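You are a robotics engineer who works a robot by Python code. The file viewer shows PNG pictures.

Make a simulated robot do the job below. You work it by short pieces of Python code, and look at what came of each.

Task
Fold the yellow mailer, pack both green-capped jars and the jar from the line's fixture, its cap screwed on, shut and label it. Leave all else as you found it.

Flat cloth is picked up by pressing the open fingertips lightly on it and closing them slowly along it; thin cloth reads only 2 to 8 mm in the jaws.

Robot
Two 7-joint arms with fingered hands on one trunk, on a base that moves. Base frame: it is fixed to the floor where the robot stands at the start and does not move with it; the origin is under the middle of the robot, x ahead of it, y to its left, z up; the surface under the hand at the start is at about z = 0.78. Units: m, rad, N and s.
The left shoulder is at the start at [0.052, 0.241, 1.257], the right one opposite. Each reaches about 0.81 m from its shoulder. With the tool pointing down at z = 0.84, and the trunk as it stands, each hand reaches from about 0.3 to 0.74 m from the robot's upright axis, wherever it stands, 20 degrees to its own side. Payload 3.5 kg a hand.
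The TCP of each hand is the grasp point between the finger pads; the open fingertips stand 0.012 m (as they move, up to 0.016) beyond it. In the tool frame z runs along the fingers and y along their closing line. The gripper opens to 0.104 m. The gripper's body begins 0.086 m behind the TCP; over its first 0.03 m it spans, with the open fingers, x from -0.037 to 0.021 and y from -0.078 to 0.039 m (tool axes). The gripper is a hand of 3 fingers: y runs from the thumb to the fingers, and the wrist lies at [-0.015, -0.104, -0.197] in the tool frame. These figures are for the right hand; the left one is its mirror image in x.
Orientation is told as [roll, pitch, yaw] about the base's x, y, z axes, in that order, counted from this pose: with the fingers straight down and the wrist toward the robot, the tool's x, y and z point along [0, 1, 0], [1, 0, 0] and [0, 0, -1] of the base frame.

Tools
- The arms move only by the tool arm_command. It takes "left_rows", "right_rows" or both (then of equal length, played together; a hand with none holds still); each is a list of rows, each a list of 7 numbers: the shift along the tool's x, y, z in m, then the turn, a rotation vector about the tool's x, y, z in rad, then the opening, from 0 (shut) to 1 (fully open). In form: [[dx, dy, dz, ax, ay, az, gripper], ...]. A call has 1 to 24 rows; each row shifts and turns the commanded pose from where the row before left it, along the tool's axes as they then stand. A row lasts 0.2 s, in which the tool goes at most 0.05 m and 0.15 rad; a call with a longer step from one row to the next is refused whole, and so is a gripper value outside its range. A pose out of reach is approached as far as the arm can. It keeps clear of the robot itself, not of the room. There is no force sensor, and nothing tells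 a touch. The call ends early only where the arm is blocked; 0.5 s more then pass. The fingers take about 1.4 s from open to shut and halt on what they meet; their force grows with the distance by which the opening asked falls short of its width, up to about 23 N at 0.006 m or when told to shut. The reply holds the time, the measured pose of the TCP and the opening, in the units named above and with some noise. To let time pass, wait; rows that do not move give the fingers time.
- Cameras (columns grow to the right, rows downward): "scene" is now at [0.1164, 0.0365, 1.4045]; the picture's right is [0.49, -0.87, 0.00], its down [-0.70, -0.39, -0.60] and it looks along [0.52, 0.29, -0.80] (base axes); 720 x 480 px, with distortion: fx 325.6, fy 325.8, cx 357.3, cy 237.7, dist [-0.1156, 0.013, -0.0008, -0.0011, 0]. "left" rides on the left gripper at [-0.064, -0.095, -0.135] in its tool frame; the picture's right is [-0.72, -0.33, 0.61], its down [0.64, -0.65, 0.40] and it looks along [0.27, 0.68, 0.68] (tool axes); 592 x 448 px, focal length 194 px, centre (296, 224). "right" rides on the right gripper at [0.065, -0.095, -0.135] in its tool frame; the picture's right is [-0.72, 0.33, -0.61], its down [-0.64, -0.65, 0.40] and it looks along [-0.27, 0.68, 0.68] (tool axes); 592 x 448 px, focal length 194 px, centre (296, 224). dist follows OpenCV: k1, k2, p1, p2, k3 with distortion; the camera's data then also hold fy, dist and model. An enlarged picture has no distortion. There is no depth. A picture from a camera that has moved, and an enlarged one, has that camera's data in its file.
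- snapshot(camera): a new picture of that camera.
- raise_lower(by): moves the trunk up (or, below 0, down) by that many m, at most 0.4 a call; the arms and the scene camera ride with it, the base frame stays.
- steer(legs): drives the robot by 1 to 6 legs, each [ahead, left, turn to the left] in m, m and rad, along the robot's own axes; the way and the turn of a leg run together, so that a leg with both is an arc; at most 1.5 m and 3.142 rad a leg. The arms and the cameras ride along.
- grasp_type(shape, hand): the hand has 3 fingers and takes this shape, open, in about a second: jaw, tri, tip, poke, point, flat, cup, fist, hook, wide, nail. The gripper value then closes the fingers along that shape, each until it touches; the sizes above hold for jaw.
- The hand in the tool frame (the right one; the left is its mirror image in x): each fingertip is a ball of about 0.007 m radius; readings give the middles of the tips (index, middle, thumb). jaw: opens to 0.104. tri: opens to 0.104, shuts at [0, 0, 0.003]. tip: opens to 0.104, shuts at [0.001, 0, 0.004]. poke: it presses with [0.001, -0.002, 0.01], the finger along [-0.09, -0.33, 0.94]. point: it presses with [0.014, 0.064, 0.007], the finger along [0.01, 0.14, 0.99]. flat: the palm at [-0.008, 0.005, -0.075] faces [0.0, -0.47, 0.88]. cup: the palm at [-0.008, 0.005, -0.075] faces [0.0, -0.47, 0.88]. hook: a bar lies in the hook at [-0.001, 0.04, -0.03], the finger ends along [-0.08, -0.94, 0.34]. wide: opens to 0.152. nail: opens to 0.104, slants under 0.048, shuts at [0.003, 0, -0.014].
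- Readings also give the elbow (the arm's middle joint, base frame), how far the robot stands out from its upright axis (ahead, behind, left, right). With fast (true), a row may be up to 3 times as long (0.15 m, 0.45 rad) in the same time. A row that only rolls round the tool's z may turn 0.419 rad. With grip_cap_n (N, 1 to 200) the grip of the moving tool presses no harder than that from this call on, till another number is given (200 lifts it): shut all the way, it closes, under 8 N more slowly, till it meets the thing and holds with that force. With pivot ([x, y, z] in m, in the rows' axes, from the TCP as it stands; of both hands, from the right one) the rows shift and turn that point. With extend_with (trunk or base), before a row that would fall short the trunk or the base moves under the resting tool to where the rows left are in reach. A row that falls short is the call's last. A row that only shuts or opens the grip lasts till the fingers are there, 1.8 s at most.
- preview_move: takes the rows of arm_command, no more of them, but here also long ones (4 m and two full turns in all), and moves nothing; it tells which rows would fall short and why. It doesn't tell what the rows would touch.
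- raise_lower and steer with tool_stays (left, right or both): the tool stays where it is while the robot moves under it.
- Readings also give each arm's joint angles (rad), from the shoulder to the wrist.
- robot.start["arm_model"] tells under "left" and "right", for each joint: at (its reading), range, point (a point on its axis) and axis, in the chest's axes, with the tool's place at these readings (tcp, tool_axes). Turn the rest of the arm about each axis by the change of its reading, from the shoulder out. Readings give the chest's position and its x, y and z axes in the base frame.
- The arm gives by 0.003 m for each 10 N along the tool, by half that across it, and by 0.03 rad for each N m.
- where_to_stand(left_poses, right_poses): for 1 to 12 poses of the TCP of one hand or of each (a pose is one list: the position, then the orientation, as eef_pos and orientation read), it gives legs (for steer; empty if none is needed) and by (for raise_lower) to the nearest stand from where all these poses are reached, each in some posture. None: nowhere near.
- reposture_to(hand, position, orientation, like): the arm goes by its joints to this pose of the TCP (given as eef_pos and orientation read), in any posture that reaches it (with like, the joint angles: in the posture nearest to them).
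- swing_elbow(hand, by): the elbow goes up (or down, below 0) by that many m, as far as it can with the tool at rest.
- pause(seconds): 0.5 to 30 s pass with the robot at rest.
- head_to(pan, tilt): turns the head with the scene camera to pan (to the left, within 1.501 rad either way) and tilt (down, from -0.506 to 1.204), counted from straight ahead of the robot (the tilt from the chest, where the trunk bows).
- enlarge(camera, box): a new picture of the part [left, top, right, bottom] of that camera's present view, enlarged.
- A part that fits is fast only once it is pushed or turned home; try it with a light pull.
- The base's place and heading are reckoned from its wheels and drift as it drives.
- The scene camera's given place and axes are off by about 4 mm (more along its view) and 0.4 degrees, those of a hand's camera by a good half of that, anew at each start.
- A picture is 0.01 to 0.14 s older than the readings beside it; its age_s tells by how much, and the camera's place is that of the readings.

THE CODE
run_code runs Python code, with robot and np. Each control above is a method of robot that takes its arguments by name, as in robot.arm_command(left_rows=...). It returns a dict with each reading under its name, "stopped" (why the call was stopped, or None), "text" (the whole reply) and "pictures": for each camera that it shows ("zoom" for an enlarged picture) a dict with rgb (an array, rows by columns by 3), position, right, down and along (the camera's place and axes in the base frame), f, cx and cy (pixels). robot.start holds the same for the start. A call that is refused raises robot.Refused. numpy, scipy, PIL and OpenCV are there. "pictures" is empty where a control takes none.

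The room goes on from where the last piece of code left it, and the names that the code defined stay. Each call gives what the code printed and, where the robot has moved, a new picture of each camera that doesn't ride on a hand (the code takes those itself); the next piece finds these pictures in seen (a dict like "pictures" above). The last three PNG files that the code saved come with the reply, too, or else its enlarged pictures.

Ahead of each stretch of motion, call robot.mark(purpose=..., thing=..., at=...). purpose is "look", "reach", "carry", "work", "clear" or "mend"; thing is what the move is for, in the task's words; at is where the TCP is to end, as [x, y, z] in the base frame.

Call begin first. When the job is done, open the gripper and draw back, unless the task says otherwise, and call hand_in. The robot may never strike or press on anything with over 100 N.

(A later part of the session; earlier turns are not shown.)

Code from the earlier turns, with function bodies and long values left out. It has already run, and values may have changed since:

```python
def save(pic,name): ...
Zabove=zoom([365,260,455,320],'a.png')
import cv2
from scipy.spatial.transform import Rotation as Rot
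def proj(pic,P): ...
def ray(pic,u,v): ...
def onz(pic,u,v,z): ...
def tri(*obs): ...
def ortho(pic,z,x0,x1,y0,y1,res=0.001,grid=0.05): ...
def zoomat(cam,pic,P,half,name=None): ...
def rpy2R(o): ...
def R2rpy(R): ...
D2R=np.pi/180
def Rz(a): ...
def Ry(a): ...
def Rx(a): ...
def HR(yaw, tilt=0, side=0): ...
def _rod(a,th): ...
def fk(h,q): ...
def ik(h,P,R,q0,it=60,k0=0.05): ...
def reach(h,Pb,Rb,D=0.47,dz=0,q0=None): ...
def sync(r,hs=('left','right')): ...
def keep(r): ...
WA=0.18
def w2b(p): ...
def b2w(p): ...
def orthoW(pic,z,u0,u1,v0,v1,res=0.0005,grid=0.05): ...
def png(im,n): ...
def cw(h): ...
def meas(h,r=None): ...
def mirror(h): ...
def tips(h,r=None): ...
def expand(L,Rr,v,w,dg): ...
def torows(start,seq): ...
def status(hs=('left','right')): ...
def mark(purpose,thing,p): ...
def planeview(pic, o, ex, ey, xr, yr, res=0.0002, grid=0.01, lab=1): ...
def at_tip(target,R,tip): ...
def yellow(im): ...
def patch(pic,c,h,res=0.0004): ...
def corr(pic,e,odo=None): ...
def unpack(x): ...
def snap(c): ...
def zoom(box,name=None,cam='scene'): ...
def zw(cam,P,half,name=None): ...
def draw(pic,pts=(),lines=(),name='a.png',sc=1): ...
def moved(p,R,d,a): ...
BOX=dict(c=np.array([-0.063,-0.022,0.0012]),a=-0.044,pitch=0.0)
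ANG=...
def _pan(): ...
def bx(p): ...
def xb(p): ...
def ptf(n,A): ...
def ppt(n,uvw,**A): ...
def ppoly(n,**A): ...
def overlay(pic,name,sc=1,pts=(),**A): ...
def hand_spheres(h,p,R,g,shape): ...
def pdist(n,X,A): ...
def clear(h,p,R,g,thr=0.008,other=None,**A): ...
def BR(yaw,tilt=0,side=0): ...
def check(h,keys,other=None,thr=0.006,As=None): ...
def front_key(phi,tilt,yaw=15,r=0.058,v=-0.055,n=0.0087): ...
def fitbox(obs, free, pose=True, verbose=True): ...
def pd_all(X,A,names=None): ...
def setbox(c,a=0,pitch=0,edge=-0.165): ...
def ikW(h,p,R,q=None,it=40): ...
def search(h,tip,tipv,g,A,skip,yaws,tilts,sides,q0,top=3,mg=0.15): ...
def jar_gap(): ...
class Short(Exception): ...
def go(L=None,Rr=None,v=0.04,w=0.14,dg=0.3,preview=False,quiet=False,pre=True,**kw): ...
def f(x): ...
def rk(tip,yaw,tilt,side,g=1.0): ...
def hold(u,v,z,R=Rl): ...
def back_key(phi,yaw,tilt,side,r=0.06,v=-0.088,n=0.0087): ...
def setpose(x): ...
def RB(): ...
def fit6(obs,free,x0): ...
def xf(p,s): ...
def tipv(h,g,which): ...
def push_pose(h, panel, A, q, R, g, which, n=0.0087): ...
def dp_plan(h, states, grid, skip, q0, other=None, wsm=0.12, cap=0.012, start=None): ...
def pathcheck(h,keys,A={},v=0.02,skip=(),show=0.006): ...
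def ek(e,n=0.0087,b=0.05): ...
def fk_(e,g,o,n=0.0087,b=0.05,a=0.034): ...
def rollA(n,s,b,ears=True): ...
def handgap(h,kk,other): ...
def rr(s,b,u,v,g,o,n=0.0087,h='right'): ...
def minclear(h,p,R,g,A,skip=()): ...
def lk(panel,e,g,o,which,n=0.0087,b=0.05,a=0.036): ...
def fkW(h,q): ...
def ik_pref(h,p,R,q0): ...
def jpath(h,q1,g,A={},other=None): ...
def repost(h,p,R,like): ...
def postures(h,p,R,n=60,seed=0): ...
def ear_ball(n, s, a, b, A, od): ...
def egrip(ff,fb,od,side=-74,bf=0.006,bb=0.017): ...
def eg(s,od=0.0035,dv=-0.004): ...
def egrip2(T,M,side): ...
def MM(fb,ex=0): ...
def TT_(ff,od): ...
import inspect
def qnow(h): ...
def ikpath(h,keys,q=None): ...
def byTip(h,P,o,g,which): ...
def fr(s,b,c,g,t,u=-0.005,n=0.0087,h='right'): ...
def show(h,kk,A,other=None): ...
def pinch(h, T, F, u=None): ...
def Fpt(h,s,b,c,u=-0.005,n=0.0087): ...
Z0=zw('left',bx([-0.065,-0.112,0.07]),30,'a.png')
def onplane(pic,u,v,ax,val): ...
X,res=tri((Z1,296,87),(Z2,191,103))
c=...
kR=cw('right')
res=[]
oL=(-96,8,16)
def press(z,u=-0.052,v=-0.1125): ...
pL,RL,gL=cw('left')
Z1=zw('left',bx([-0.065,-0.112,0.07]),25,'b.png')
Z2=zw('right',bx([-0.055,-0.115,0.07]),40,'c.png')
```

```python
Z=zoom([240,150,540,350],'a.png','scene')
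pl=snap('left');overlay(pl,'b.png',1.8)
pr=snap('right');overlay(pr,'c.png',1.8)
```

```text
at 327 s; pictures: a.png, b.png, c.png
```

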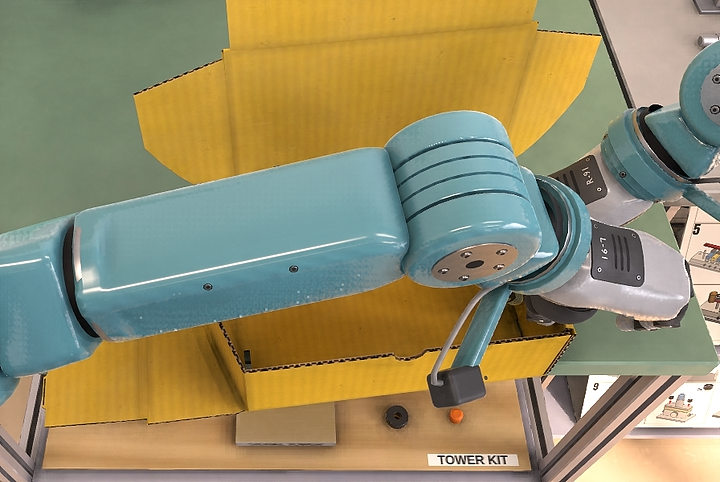

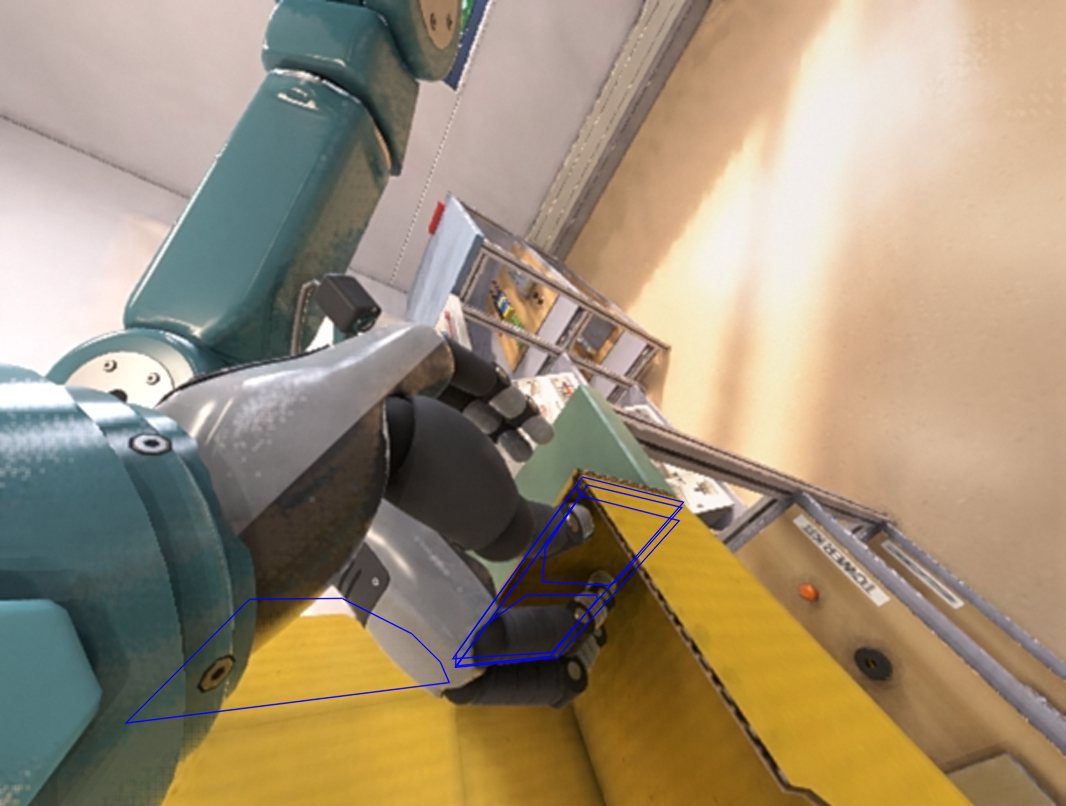

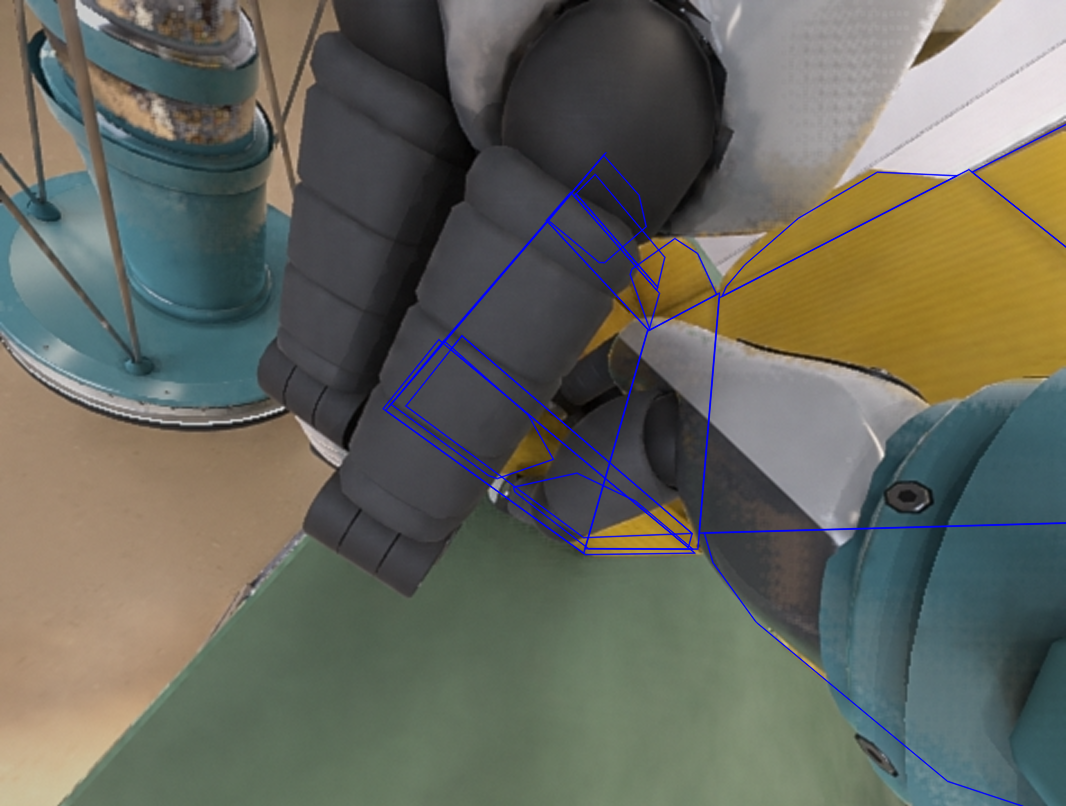

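```python
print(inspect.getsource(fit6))
j=1/1.8
obs=[(Z,246,411,'base',(-0.0715,0.118)),(Z,546,377,'base',(-0.0715,-0.118)),(Z,245,372,'front',(-0.144,0.115)),(Z,570,333,'front',(-0.144,-0.115)),(Z,45,425,'innerL',(-0.0655,0.269)),(Z,224,51,'lid',(0.2835,0.107)),(Z,536,27,'lid',(0.2835,-0.107)),(Z,247,351,'base',(-0.0225,0.1118)),
(Z1,252,13,'sideR',(-0.073,-0.191)),(pr,586*j,555*j,'sideR',(0.073,-0.118)),(pr,700*j,554*j,'sideR',(0.073,-0.191))]
sv=(dict(BOX),BOX['c'].copy())
fit6(obs,['front','back','sideR'])
c=onplane(Z1,252,15,0,-0.073);print('outer',np.round(c,4),'strip',np.round(onplane(Z1,230,74,0,-0.068),4),'inner',np.round(onplane(Z1,231,115,0,-0.068),4),'inner low',np.round(onplane(Z1,295,133,0,-0.0678),4))
```

```text
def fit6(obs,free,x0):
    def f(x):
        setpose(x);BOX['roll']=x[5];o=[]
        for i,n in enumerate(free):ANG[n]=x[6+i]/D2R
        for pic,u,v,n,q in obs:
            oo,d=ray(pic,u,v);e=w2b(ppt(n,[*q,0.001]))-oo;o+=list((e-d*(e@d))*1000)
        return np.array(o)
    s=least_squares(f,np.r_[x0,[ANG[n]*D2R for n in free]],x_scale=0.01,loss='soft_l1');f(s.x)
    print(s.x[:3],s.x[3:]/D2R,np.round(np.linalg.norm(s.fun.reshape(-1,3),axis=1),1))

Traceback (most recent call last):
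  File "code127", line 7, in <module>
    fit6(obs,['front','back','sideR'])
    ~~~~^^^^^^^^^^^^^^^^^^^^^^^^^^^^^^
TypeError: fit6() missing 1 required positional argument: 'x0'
at 327 s; pictures: none, as the robot has not moved
```

```python
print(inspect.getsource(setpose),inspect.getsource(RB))
fit6(obs,['front','back','sideR'],[*BOX['c'],BOX['a'],0,0])
print(BOX)
c=onplane(Z1,252,15,0,-0.073);print('outer',np.round(c,4),'strip',np.round(onplane(Z1,230,74,0,-0.068),4),'inner',np.round(onplane(Z1,231,115,0,-0.068),4),'inner low',np.round(onplane(Z1,295,133,0,-0.0678),4))
overlay(Z,'a.png',1.5)
```

```text
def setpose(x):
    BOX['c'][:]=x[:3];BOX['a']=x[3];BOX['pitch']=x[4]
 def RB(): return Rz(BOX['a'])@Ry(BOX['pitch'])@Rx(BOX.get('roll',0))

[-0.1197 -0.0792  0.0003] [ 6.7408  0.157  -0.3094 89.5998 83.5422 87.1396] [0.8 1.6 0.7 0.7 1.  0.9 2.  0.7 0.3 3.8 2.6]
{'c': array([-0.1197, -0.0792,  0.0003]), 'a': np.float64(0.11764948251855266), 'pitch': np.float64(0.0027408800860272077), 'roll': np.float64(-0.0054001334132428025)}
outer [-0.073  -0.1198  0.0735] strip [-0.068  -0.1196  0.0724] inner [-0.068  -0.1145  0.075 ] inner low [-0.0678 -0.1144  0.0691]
at 327 s; pictures: a.png
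```

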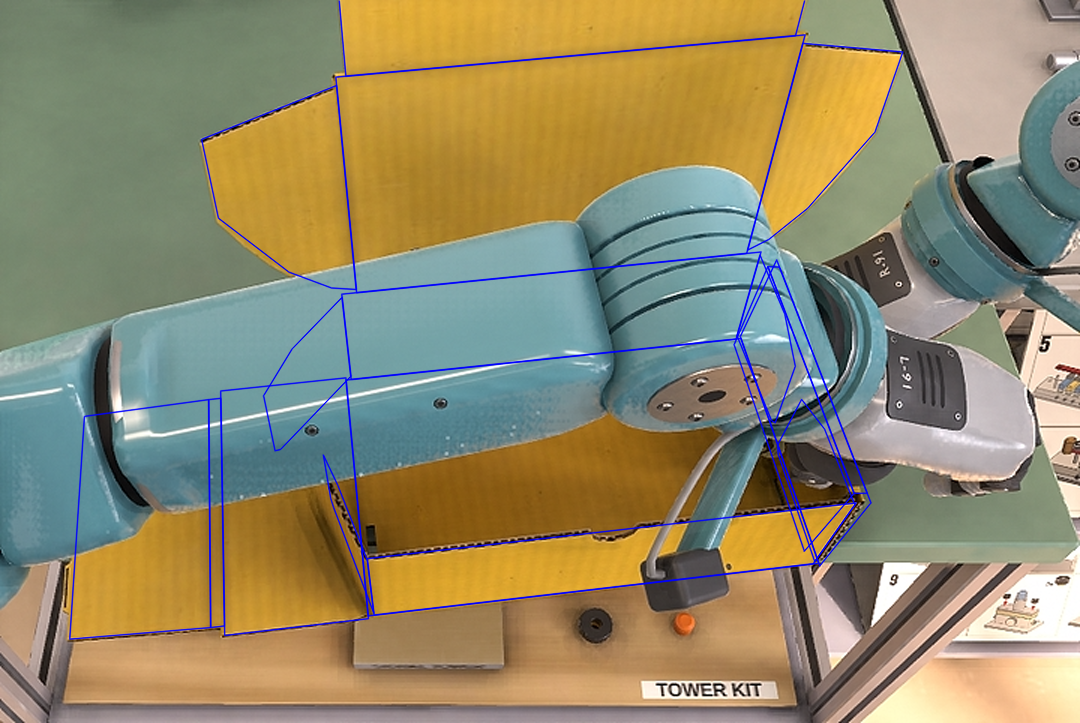

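```python
BOX['c'][2]=0.0012;BOX['pitch']=0;BOX['roll']=0
print('right',np.round(xb(meas('right')[0]),4),[np.round(xb(t),4) for t in tips('right')])
print('left',[np.round(xb(t),4) for t in tips('left')])
oL=(-98,10,14)
mark('mend','yellow mailer',press(0.082)[0])
pL,RL,gL=cw('left')
r=go([(pL+[0,0.001,0.02],RL,gL),press(0.081,-0.05,-0.1165)],None,v=0.012)
print('left',[np.round(xb(t),4) for t in tips('left')]);print('right',np.round(xb(meas('right')[0]),4),r['right_opening'])
Z1=zw('left',bx([-0.06,-0.114,0.075]),25,'b.png')
Z2=zw('right',bx([-0.055,-0.115,0.07]),40,'c.png')
```

```text
right [-0.0072 -0.116   0.0273] [array([-0.0125, -0.1054,  0.0246]), array([ 0.005 , -0.1052,  0.023 ]), array([-0.0074, -0.1248,  0.0268])]
left [array([-0.0672, -0.1562,  0.0757]), array([-0.0511, -0.1584,  0.0805]), array([-0.0529, -0.1041,  0.0703])]
left W [-0.1603 -0.2246  0.0974] err mm [-2.5  1.1  1. ] rot err [-0.005 -0.004  0.005] open 0.0362 q [ 1.12 -0.09 -1.39  1.51  0.84 -0.89 -0.18]
left [array([-0.0664, -0.1643,  0.0957]), array([-0.0501, -0.1663,  0.0999]), array([-0.0523, -0.1166,  0.0894])]
right [-0.0072 -0.1161  0.0276] 0.0107
at 328 s; pictures: scene, b.png, c.png
```

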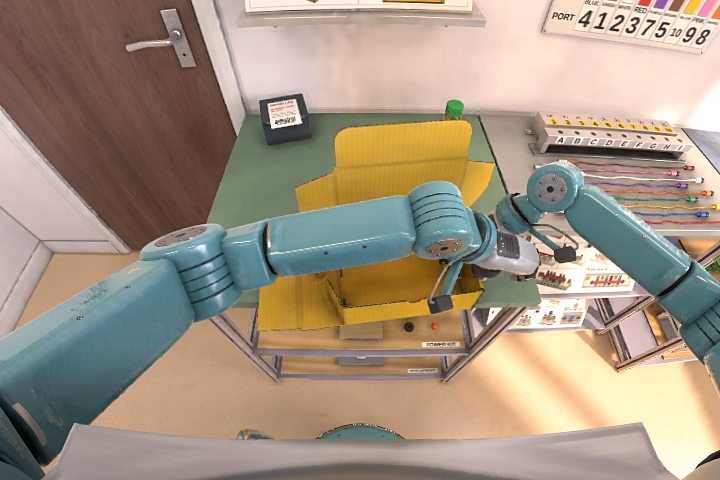

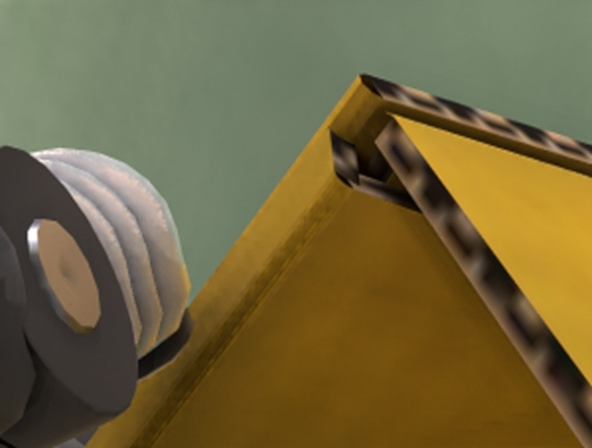

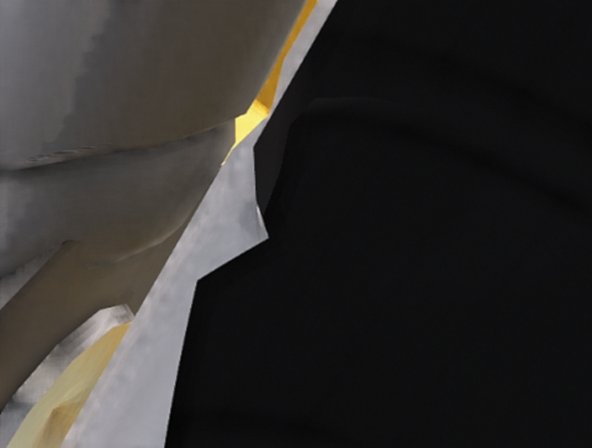

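```python
c=onplane(Z1,364,78,2,0.0733);print('outer',np.round(c,4))
print('strip',np.round(onplane(Z1,338,134,0,c[0]+0.005),4),'inner',np.round(onplane(Z1,343,178,0,c[0]+0.005),4))
print('gap',handgap('left',(*meas('left'),0.35),(*meas('right'),0.05)))
print('cam',np.round(xb(meas('right')[0]+meas('right')[1]@[0.065,-0.095,-0.135]),3))
pl=snap('left');save(pl,'a.png');pr=snap('right');save(pr,'c.png')
Tm=tips('left')[2]
draw(Z1,[Tm],[np.array([Tm+0.007*np.array([0,np.cos(a),np.sin(a)]) for a in np.linspace(0,6.3,30)]),np.array([Tm+0.007*np.array([np.cos(a),np.sin(a),0]) for a in np.linspace(0,6.3,30)]),np.array([Tm+0.007*np.array([np.cos(a),0,np.sin(a)]) for a in np.linspace(0,6.3,30)])],'b.png')
```

```text
outer [-0.0702 -0.1186  0.0733]
strip [-0.0652 -0.1186  0.072 ] inner [-0.0652 -0.1132  0.075 ]
gap 0.010611643008878756
cam [-0.079 -0.191  0.171]
at 328 s; pictures: a.png, c.png, b.png
```

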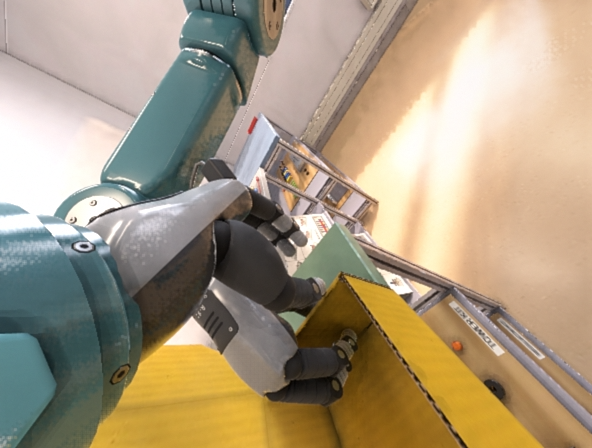

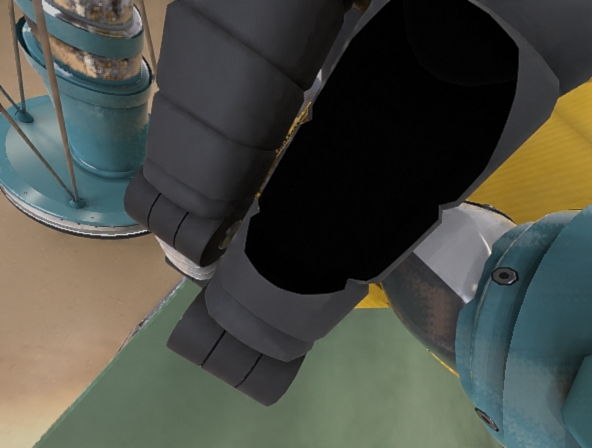

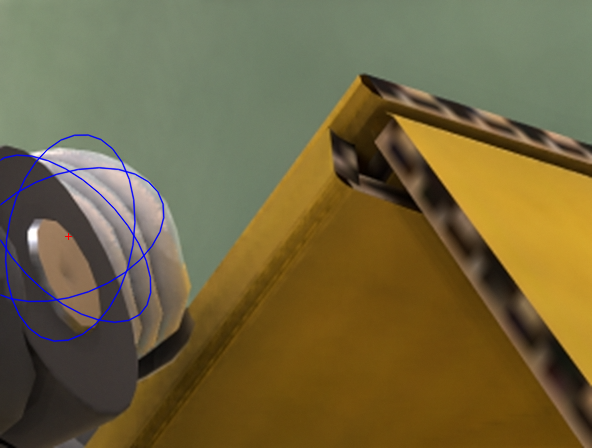

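```python
o,d=ray(Z1,90,248);X=b2w(o+d*((w2b(Tm)-o)@d));print('apparent-model',np.round(RB().T@(X-Tm),4))
pR,RR_,gR=cw('right')
mark('work','yellow mailer',press(0.064,-0.05,-0.1165)[0])
r=go(None,[(pR+[0,0,-0.003],RR_,0.0)],grip_cap_n=8)
for z in(0.072,0.068,0.064):
    r=go([press(z,-0.049,-0.1165)],None,v=0.005 if z>0.07 else 0.002)
    t=xb(tips('left')[2]);print(z,np.round(t,4),r['right_opening'],np.round(xb(meas('right')[0]),4))
    if abs(t[1]+0.1165)>0.003: break
Z1=zw('left',bx([-0.06,-0.114,0.075]),25,'b.png')
Z3=zw('left',bx([-0.03,-0.11,0.005]),25,'a.png')
c=onplane(Z1,364,78,2,0.0733)
```

```text
apparent-model [-0.0003  0.0011 -0.0013]
right W [-0.1136 -0.195   0.0287] err mm [ 0.8 -1.1  3.3] rot err [ 0.003 -0.005  0.001] open 0.0116 q [ 0.81  0.79 -0.87  1.72  1.42 -1.3  -0.96]
left W [-0.1591 -0.2268  0.0904] err mm [-2.2 -1.2  3. ] rot err [-0.004 -0.007 -0.   ] open 0.0353 q [ 1.18 -0.08 -1.46  1.5   0.87 -0.83 -0.13]
0.072 [-0.0507 -0.1212  0.0838] 0.0104 [-0.0087 -0.1145  0.0262]
at 329 s; pictures: scene, b.png, a.png
```

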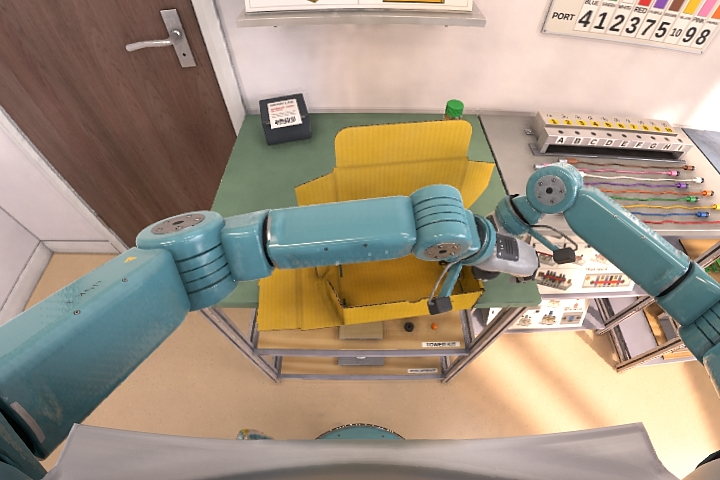

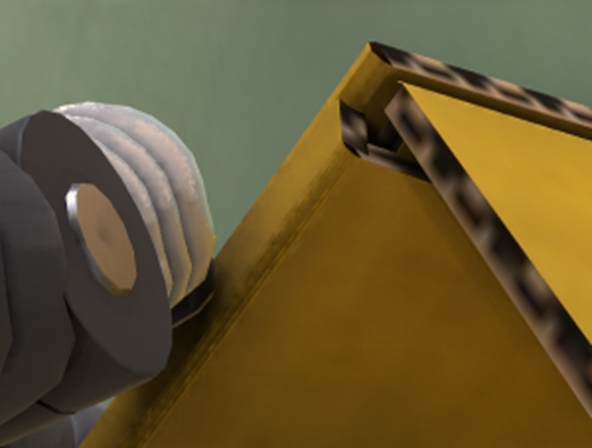

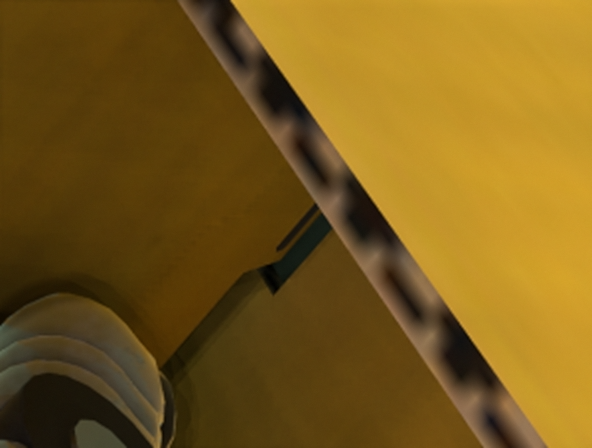

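```python
for z in(0.068,0.064):
    r=go([press(z,-0.049,-0.1160)],None,v=0.002)
    t=xb(tips('left')[2]);print(z,np.round(t,4),r['right_opening'],np.round(xb(meas('right')[0]),4))
    if abs(t[1]+0.1212)>0.005: break
Z1=zw('left',bx([-0.06,-0.114,0.075]),25,'b.png')
Z3=zw('left',bx([-0.03,-0.11,0.005]),25,'a.png')
```

```text
left W [-0.1593 -0.2273  0.0914] err mm [-2.4 -2.2  8. ] rot err [-0.005 -0.009 -0.001] open 0.036 q [ 1.23 -0.08 -1.51  1.49  0.89 -0.78 -0.09]
0.068 [-0.0512 -0.1208  0.0843] 0.0103 [-0.0087 -0.1146  0.026 ]
left W [-0.1591 -0.2289  0.0905] err mm [-2.2 -3.8 11.1] rot err [-0.006 -0.009 -0.003] open 0.036 q [ 1.23 -0.08 -1.52  1.48  0.89 -0.78 -0.09]
0.064 [-0.0523 -0.1216  0.0827] 0.0099 [-0.009  -0.114   0.0258]
at 331 s; pictures: scene, b.png, a.png
```

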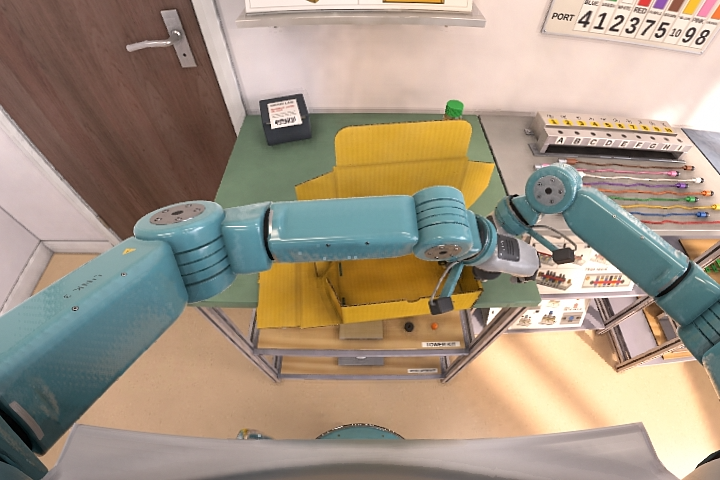

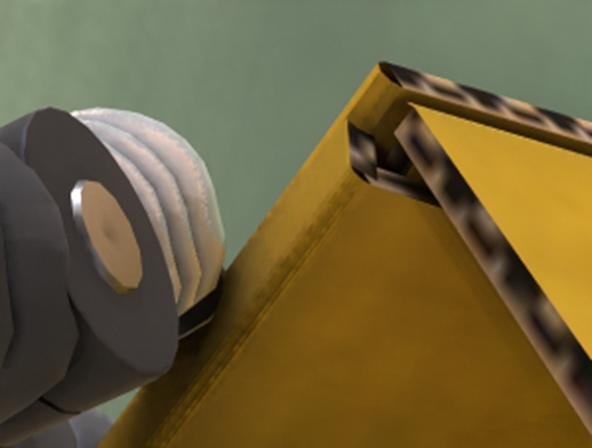

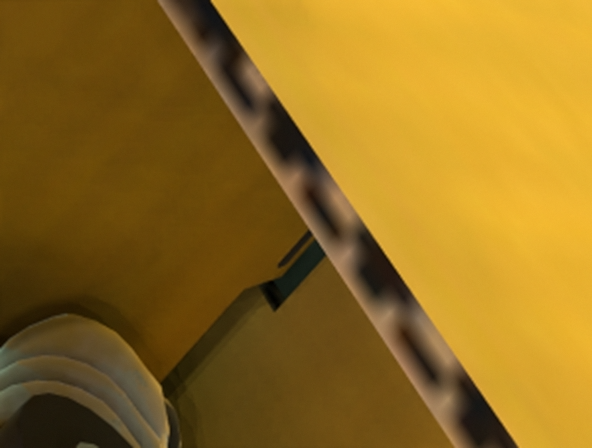

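```python
Z6=zw('left',bx([-0.022,-0.112,0.002]),8,'a.png')
print(xb(b2w(Z3['position'])))
for nm,uv in[('near',(277,310)),('far',(262,284)),('nearrim2',(325,256)),('wallbottom',(247,290)),('wallbottom2',(165,385)),('band',(180,395))]:
    print(nm,np.round(onplane(Z3,*uv,2,0.00115),4))
c=onplane(Z1,383,66,2,0.0733);print('outer',np.round(c,4))
print('strip',np.round(onplane(Z1,356,124,0,c[0]+0.005),4),'inner',np.round(onplane(Z1,362,172,0,c[0]+0.005),4))
im=Z6['rgb'].astype(float);png(np.clip((im/255)**0.55*255,0,255).astype(np.uint8),'b.png')
```

```text
[-0.1314 -0.0142  0.1857]
near [-0.0217 -0.1086  0.0012]
far [-0.0218 -0.1109  0.0012]
nearrim2 [-0.0285 -0.1086  0.0012]
wallbottom [-0.0202 -0.1115  0.0012]
wallbottom2 [-0.0079 -0.1113  0.0011]
band [-0.0087 -0.1098  0.0012]
outer [-0.0715 -0.1176  0.0733]
strip [-0.0665 -0.1177  0.072 ] inner [-0.0665 -0.1123  0.0748]
at 331 s; pictures: a.png, b.png
```

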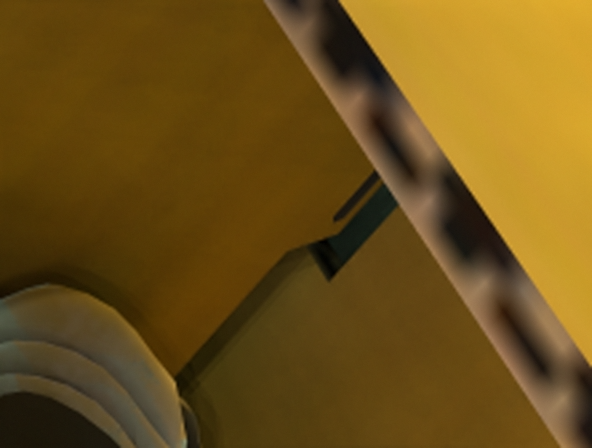

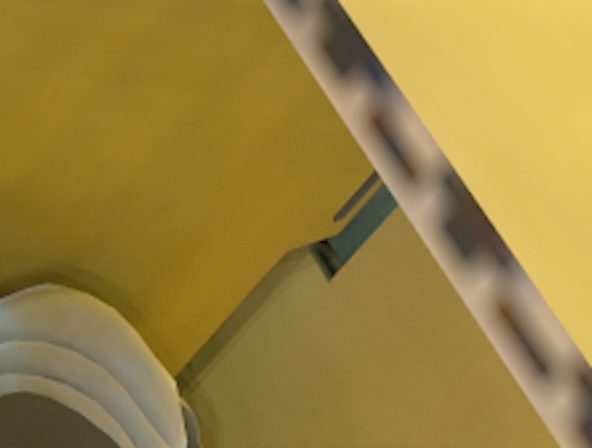

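```python
kk=press(0.095,-0.055,-0.10)
mark('clear','yellow mailer',kk[0])
r=go([press(0.080,-0.049,-0.1160),kk],None,v=0.012)
pm,Rm=meas('right')
r=go(None,[(pm,cw('right')[1],0.3)],dg=0.1,grip_cap_n=200)
print([np.round(xb(t),4) for t in tips('right')])
Z1=zw('left',bx([-0.03,-0.114,0.04]),70,'b.png')
Z3=zw('left',bx([-0.03,-0.11,0.005]),25,'a.png')
```

```text
left W [-0.1663 -0.2099  0.1109] err mm [-1.5 -0.   0.5] rot err [-0.001 -0.004 -0.001] open 0.0364 q [ 1.25 -0.02 -1.48  1.62  0.88 -0.85 -0.03]
right W [-0.1141 -0.1963  0.0272] err mm [ 0.1 -1.7  0. ] rot err [-0.001 -0.002 -0.   ] open 0.0333 q [ 0.81  0.79 -0.87  1.72  1.42 -1.3  -0.96]
[array([-0.0123, -0.0925,  0.0194]), array([ 0.0047, -0.0944,  0.0196]), array([-0.0099, -0.1406,  0.0253])]
at 335 s; pictures: scene, b.png, a.png
```

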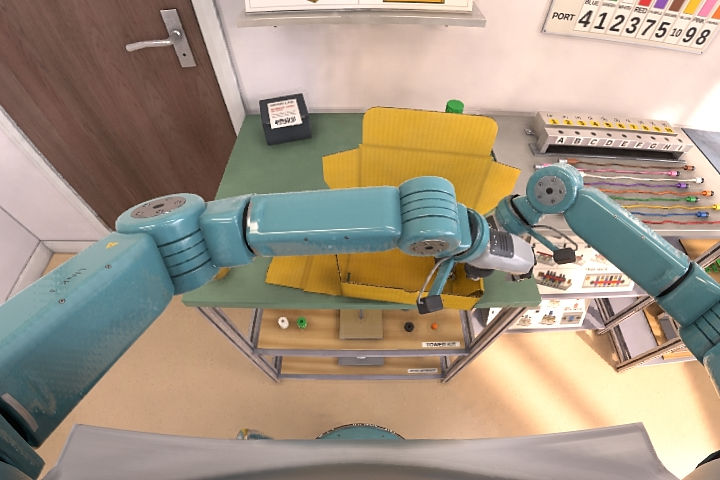

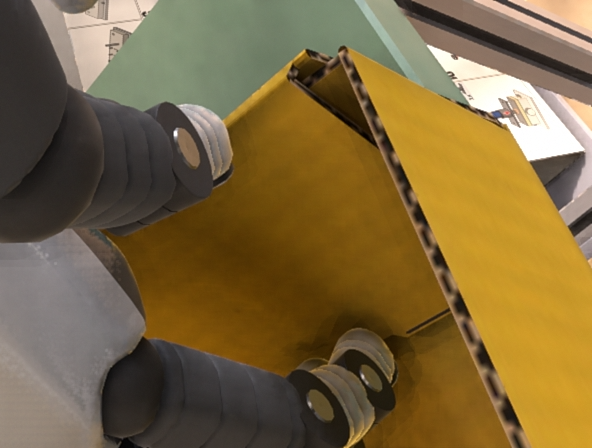

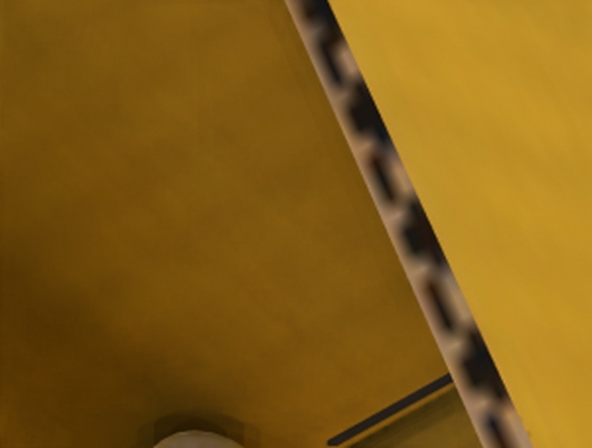

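```python
Z=zoom([240,150,540,350],'a.png','scene')
pl=snap('left');png(cv2.resize(pl['rgb'],None,fx=1.8,fy=1.8,interpolation=cv2.INTER_CUBIC),'b.png')
pr=snap('right');png(cv2.resize(pr['rgb'],None,fx=1.8,fy=1.8,interpolation=cv2.INTER_CUBIC),'c.png')
```

```text
at 335 s; pictures: a.png, b.png, c.png
```

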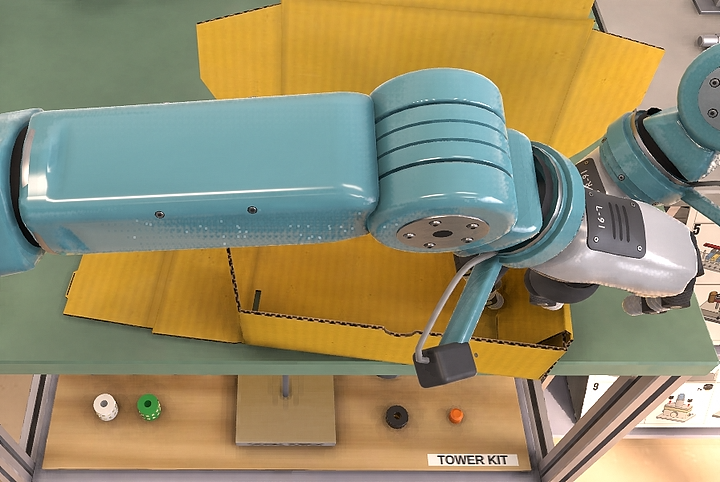

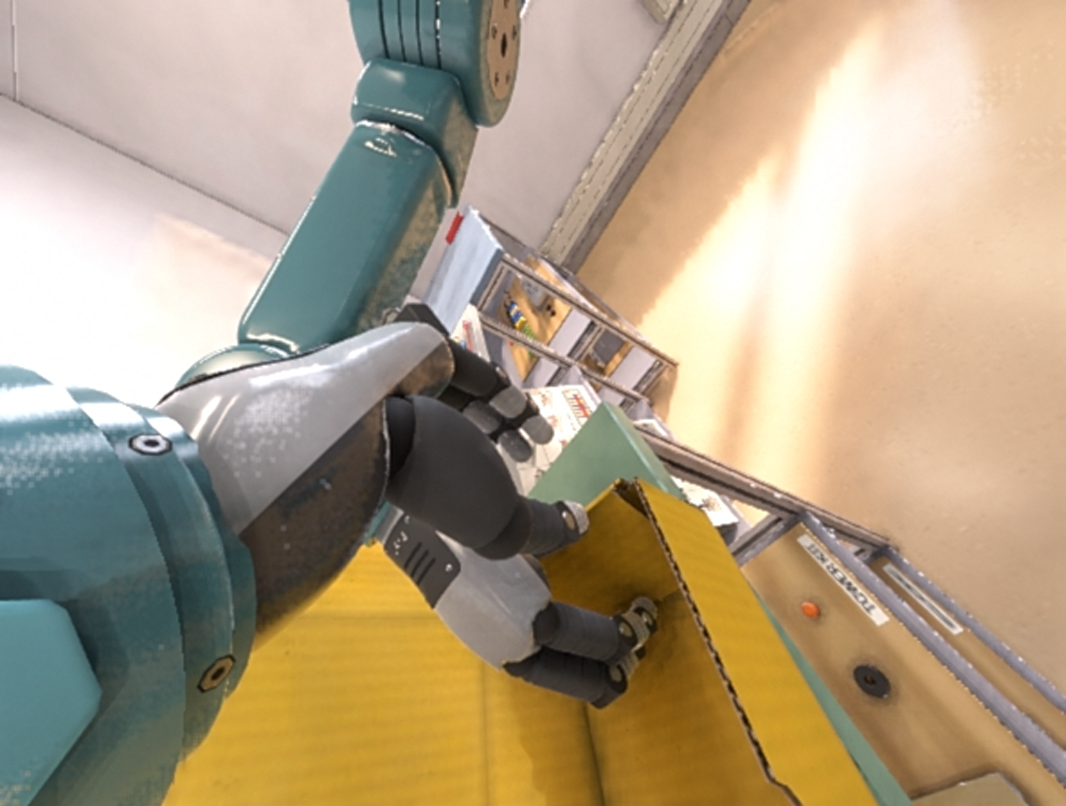

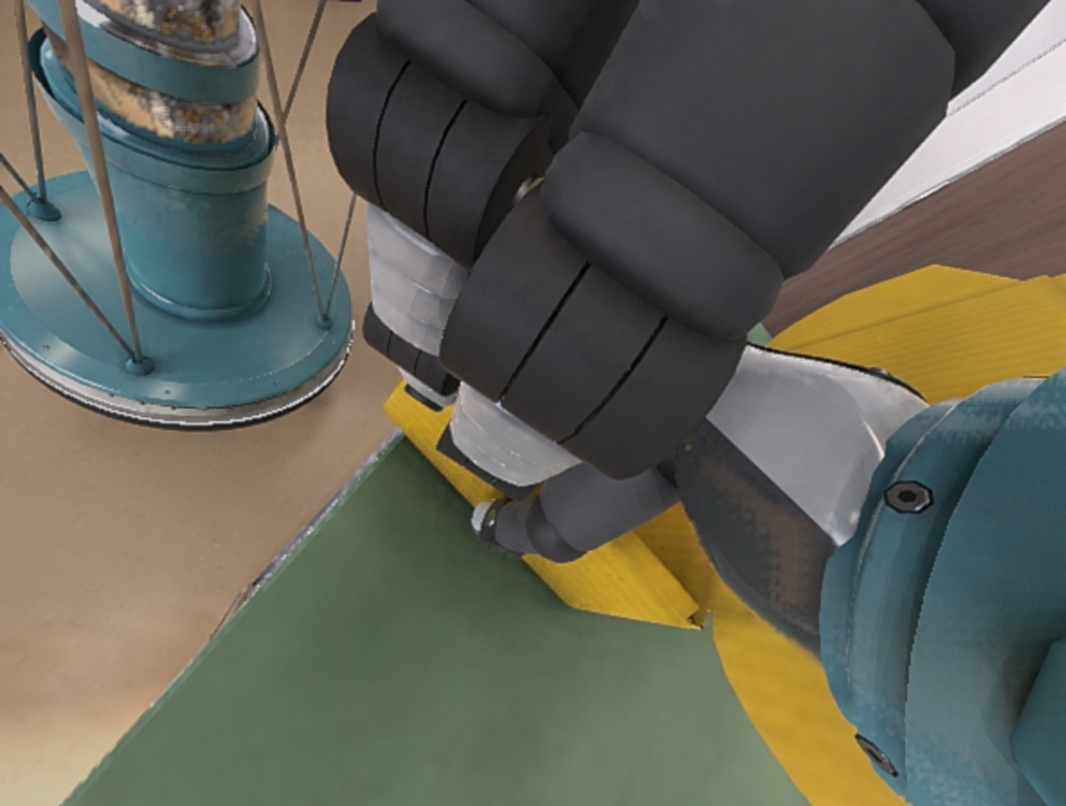

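```python
j=1/1.8
BOX['a']=-7*D2R;BOX['c'][:2]=[-0.09,-0.08]
obs=[(Z,243,343,'base',(-0.0715,0.118)),(Z,541,379,'base',(-0.0715,-0.118)),(Z,240,311,'front',(-0.144,0.115)),(Z,565,349,'front',(-0.144,-0.115)),(Z,64,315,'innerL',(-0.0655,0.269)),(Z,259,290,'base',(-0.0225,0.1118)),(Z,281,5,'lid',(0.2835,0.107)),(Z,594,30,'lid',(0.2835,-0.107)),
(pl,637*j,479*j,'front',(-0.144,-0.115)),(pl,620*j,481*j,'sideR',(-0.073,-0.191)),(pr,570*j,607*j,'sideR',(0.073,-0.118)),(pr,700*j,628*j,'sideR',(0.073,-0.191))]
fitbox(obs,['front','back','sideR'])
print([np.round(xb(t),4) for t in tips('right')])
Z1=zw('left',bx([-0.068,-0.116,0.072]),15,'b.png')
Z3=zw('left',bx([-0.025,-0.10,0.002]),15,'a.png')
Z5=zw('right',bx([0.07,-0.12,0.072]),25,'c.png')
```

```text
c [-0.0925 -0.0931  0.0012] a -7.5 deg {'front': np.float64(82.2), 'back': np.float64(85.8), 'sideR': np.float64(87.8)} res mm [0.6 0.8 0.7 1.1 0.6 0.4 0.3 0.9 1.7 1.2 4.1 4.6]
[array([-0.0181, -0.0825,  0.0194]), array([-0.0011, -0.0802,  0.0196]), array([-0.0039, -0.1285,  0.0253])]
at 335 s; pictures: b.png, a.png, c.png
```

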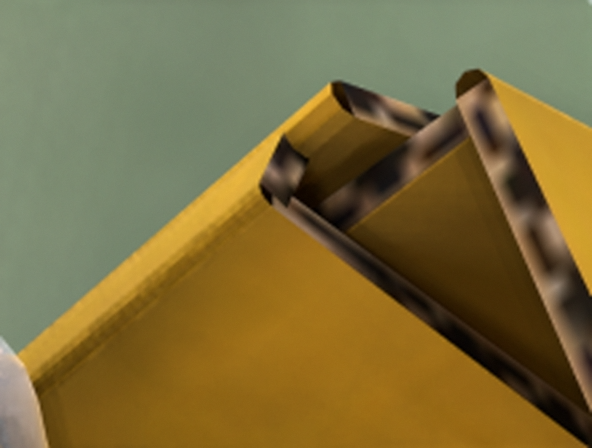

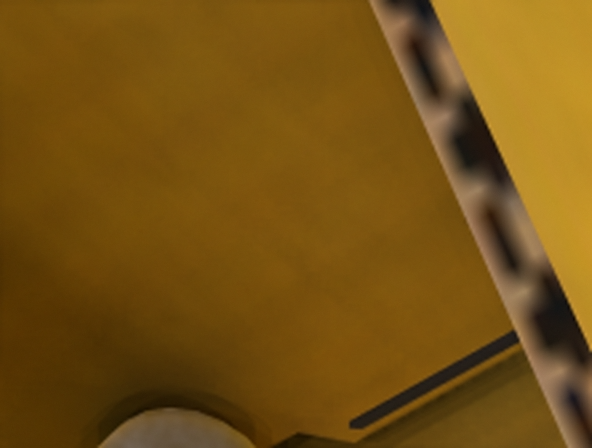

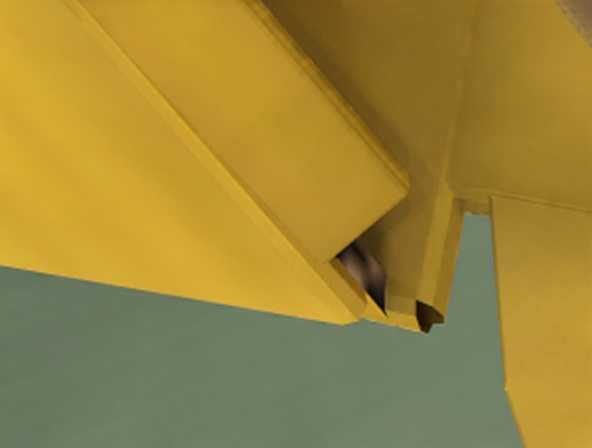

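```python
c=onplane(Z1,340,88,2,0.0733);print('outer',np.round(c,4))
for nm,uv in[('strip',(290,143)),('inner',(272,198)),('innerlow',(590,432))]:print(nm,np.round(onplane(Z1,*uv,0,c[0]+0.005+(0.001 if nm=='innerlow' else 0)),4))
for uv in[(460,120),(400,165),(335,215)]:print('ear top',np.round(onplane(Z1,*uv,1,c[1]+0.0028),4))
print('front corner',np.round(onplane(Z1,476,80,1,c[1]+0.003),4))
print('cam r',np.round(xb(b2w(Z5['position'])),3))
c=onplane(Z5,350,318,2,0.0733);print('outer back',np.round(c,4))
for nm,uv in[('strip',(328,262)),('inner',(409,187))]:print(nm,np.round(onplane(Z5,*uv,0,c[0]-0.005),4))
print('back corner',np.round(onplane(Z5,432,322,1,c[1]+0.003),4))
Zb=zoom([250,0,480,20],None,'scene')
save(Zabove,'a.png')
```

```text
outer [-0.0752 -0.1203  0.0733]
strip [-0.0702 -0.1199  0.0729]
inner [-0.0702 -0.1151  0.0765]
innerlow [-0.0692 -0.1054  0.0538]
ear top [-0.0783 -0.1175  0.0677]
ear top [-0.0735 -0.1175  0.068 ]
ear top [-0.0681 -0.1175  0.0682]
front corner [-0.0817 -0.1173  0.0699]
cam r [-0.054 -0.192  0.169]
outer back [ 0.0746 -0.1225  0.0733]
strip [ 0.0696 -0.1222  0.0749]
inner [ 0.0696 -0.1171  0.079 ]
back corner [ 0.0792 -0.1195  0.0752]
at 335 s; pictures: a.png
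```

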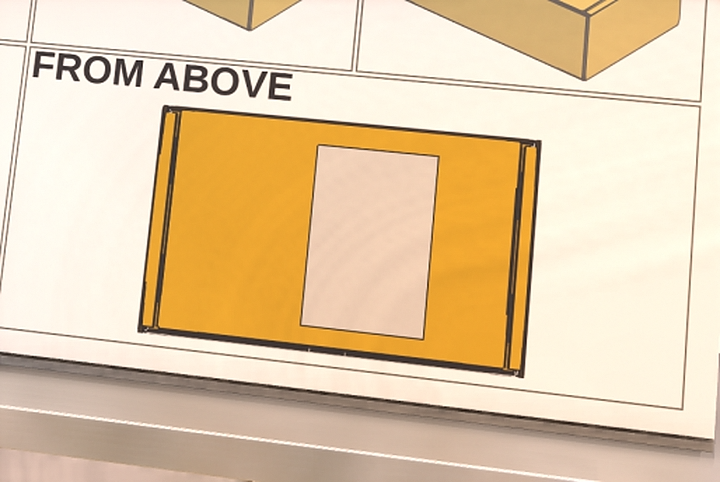

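```python
ANG.update(front=83,back=85,sideR=88,stripR=53,innerR=104)
tp=[xb(t) for t in tips('right')];ctr=(tp[2]+(tp[0]+tp[1])/2)/2;print(ctr)
kR=(bx([ctr[0],ctr[1]-0.001,0.028]),BR(90,0,0),0.28)
kE=egrip2(TT_(83,-0.03),MM(85,-0.03),-82);print(kE[0],kE[2])
pL,RL,gL=cw('left')
def slerp(Ra,Rb,s): return Ra@Rot.from_rotvec(s*Rot.from_matrix(Ra.T@Rb).as_rotvec()).as_matrix()
KL=[(pL+[-0.005,0.04,0.025],slerp(RL,kE[1],0.15),0.35),(np.array([-0.15,-0.04,0.15]),slerp(RL,kE[1],0.6),0.5),(kE[0]+[0,0,0.005],kE[1],kE[2])]
pathcheck('left',KL);print([round(handgap('left',k_,cw('right')),3) for k_ in expand(KL,None,0.02,0.14,0.3)['left']][:8]);ikpath('left',KL)
mark('mend','yellow mailer',KL[-1][0])
go(KL,[None,kR,kR],v=0.04)
Z=zoom([240,150,540,350],None,'scene');overlay(Z,'a.png',1.5)
pr=snap('right');overlay(pr,'c.png',1.8)
```

```text
[-0.0067 -0.1049  0.0224]
[-0.0899  0.0345  0.1094] 0.81
min clearance 24 earBL:middle3.0
[np.float64(0.014), np.float64(0.011), np.float64(0.009), np.float64(0.007), np.float64(0.011), np.float64(0.02), np.float64(0.035), np.float64(0.052)]
[-0.17  -0.17   0.135] [ 1.13  0.17 -1.35  1.82  0.86 -0.82  0.16] e 0.0000 m 0.57 elbow z 0.24
[-0.15 -0.04  0.15] [ 0.64  0.64 -0.98  2.08  0.92 -0.43  0.6 ] e 0.0000 m 0.43 elbow z 0.18
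[-0.09   0.034  0.114] [ 0.23  0.57 -0.63  1.92  1.03 -0.2   0.93] e 0.0000 m 0.60 elbow z 0.14
left W [-0.0906  0.0348  0.1145] err mm [-0.8  0.3  0.1] rot err [-0.003 -0.004 -0.   ] open 0.0852 q [ 0.24  0.58 -0.65  1.91  1.05 -0.18  0.92]
right W [-0.1138 -0.1977  0.0293] err mm [-0.9 -0.5  0.1] rot err [0.001 0.003 0.003] open 0.0284 q [ 0.73  0.85 -0.81  1.75  1.48 -1.16 -0.89]
at 339 s; pictures: scene, a.png, c.png
```

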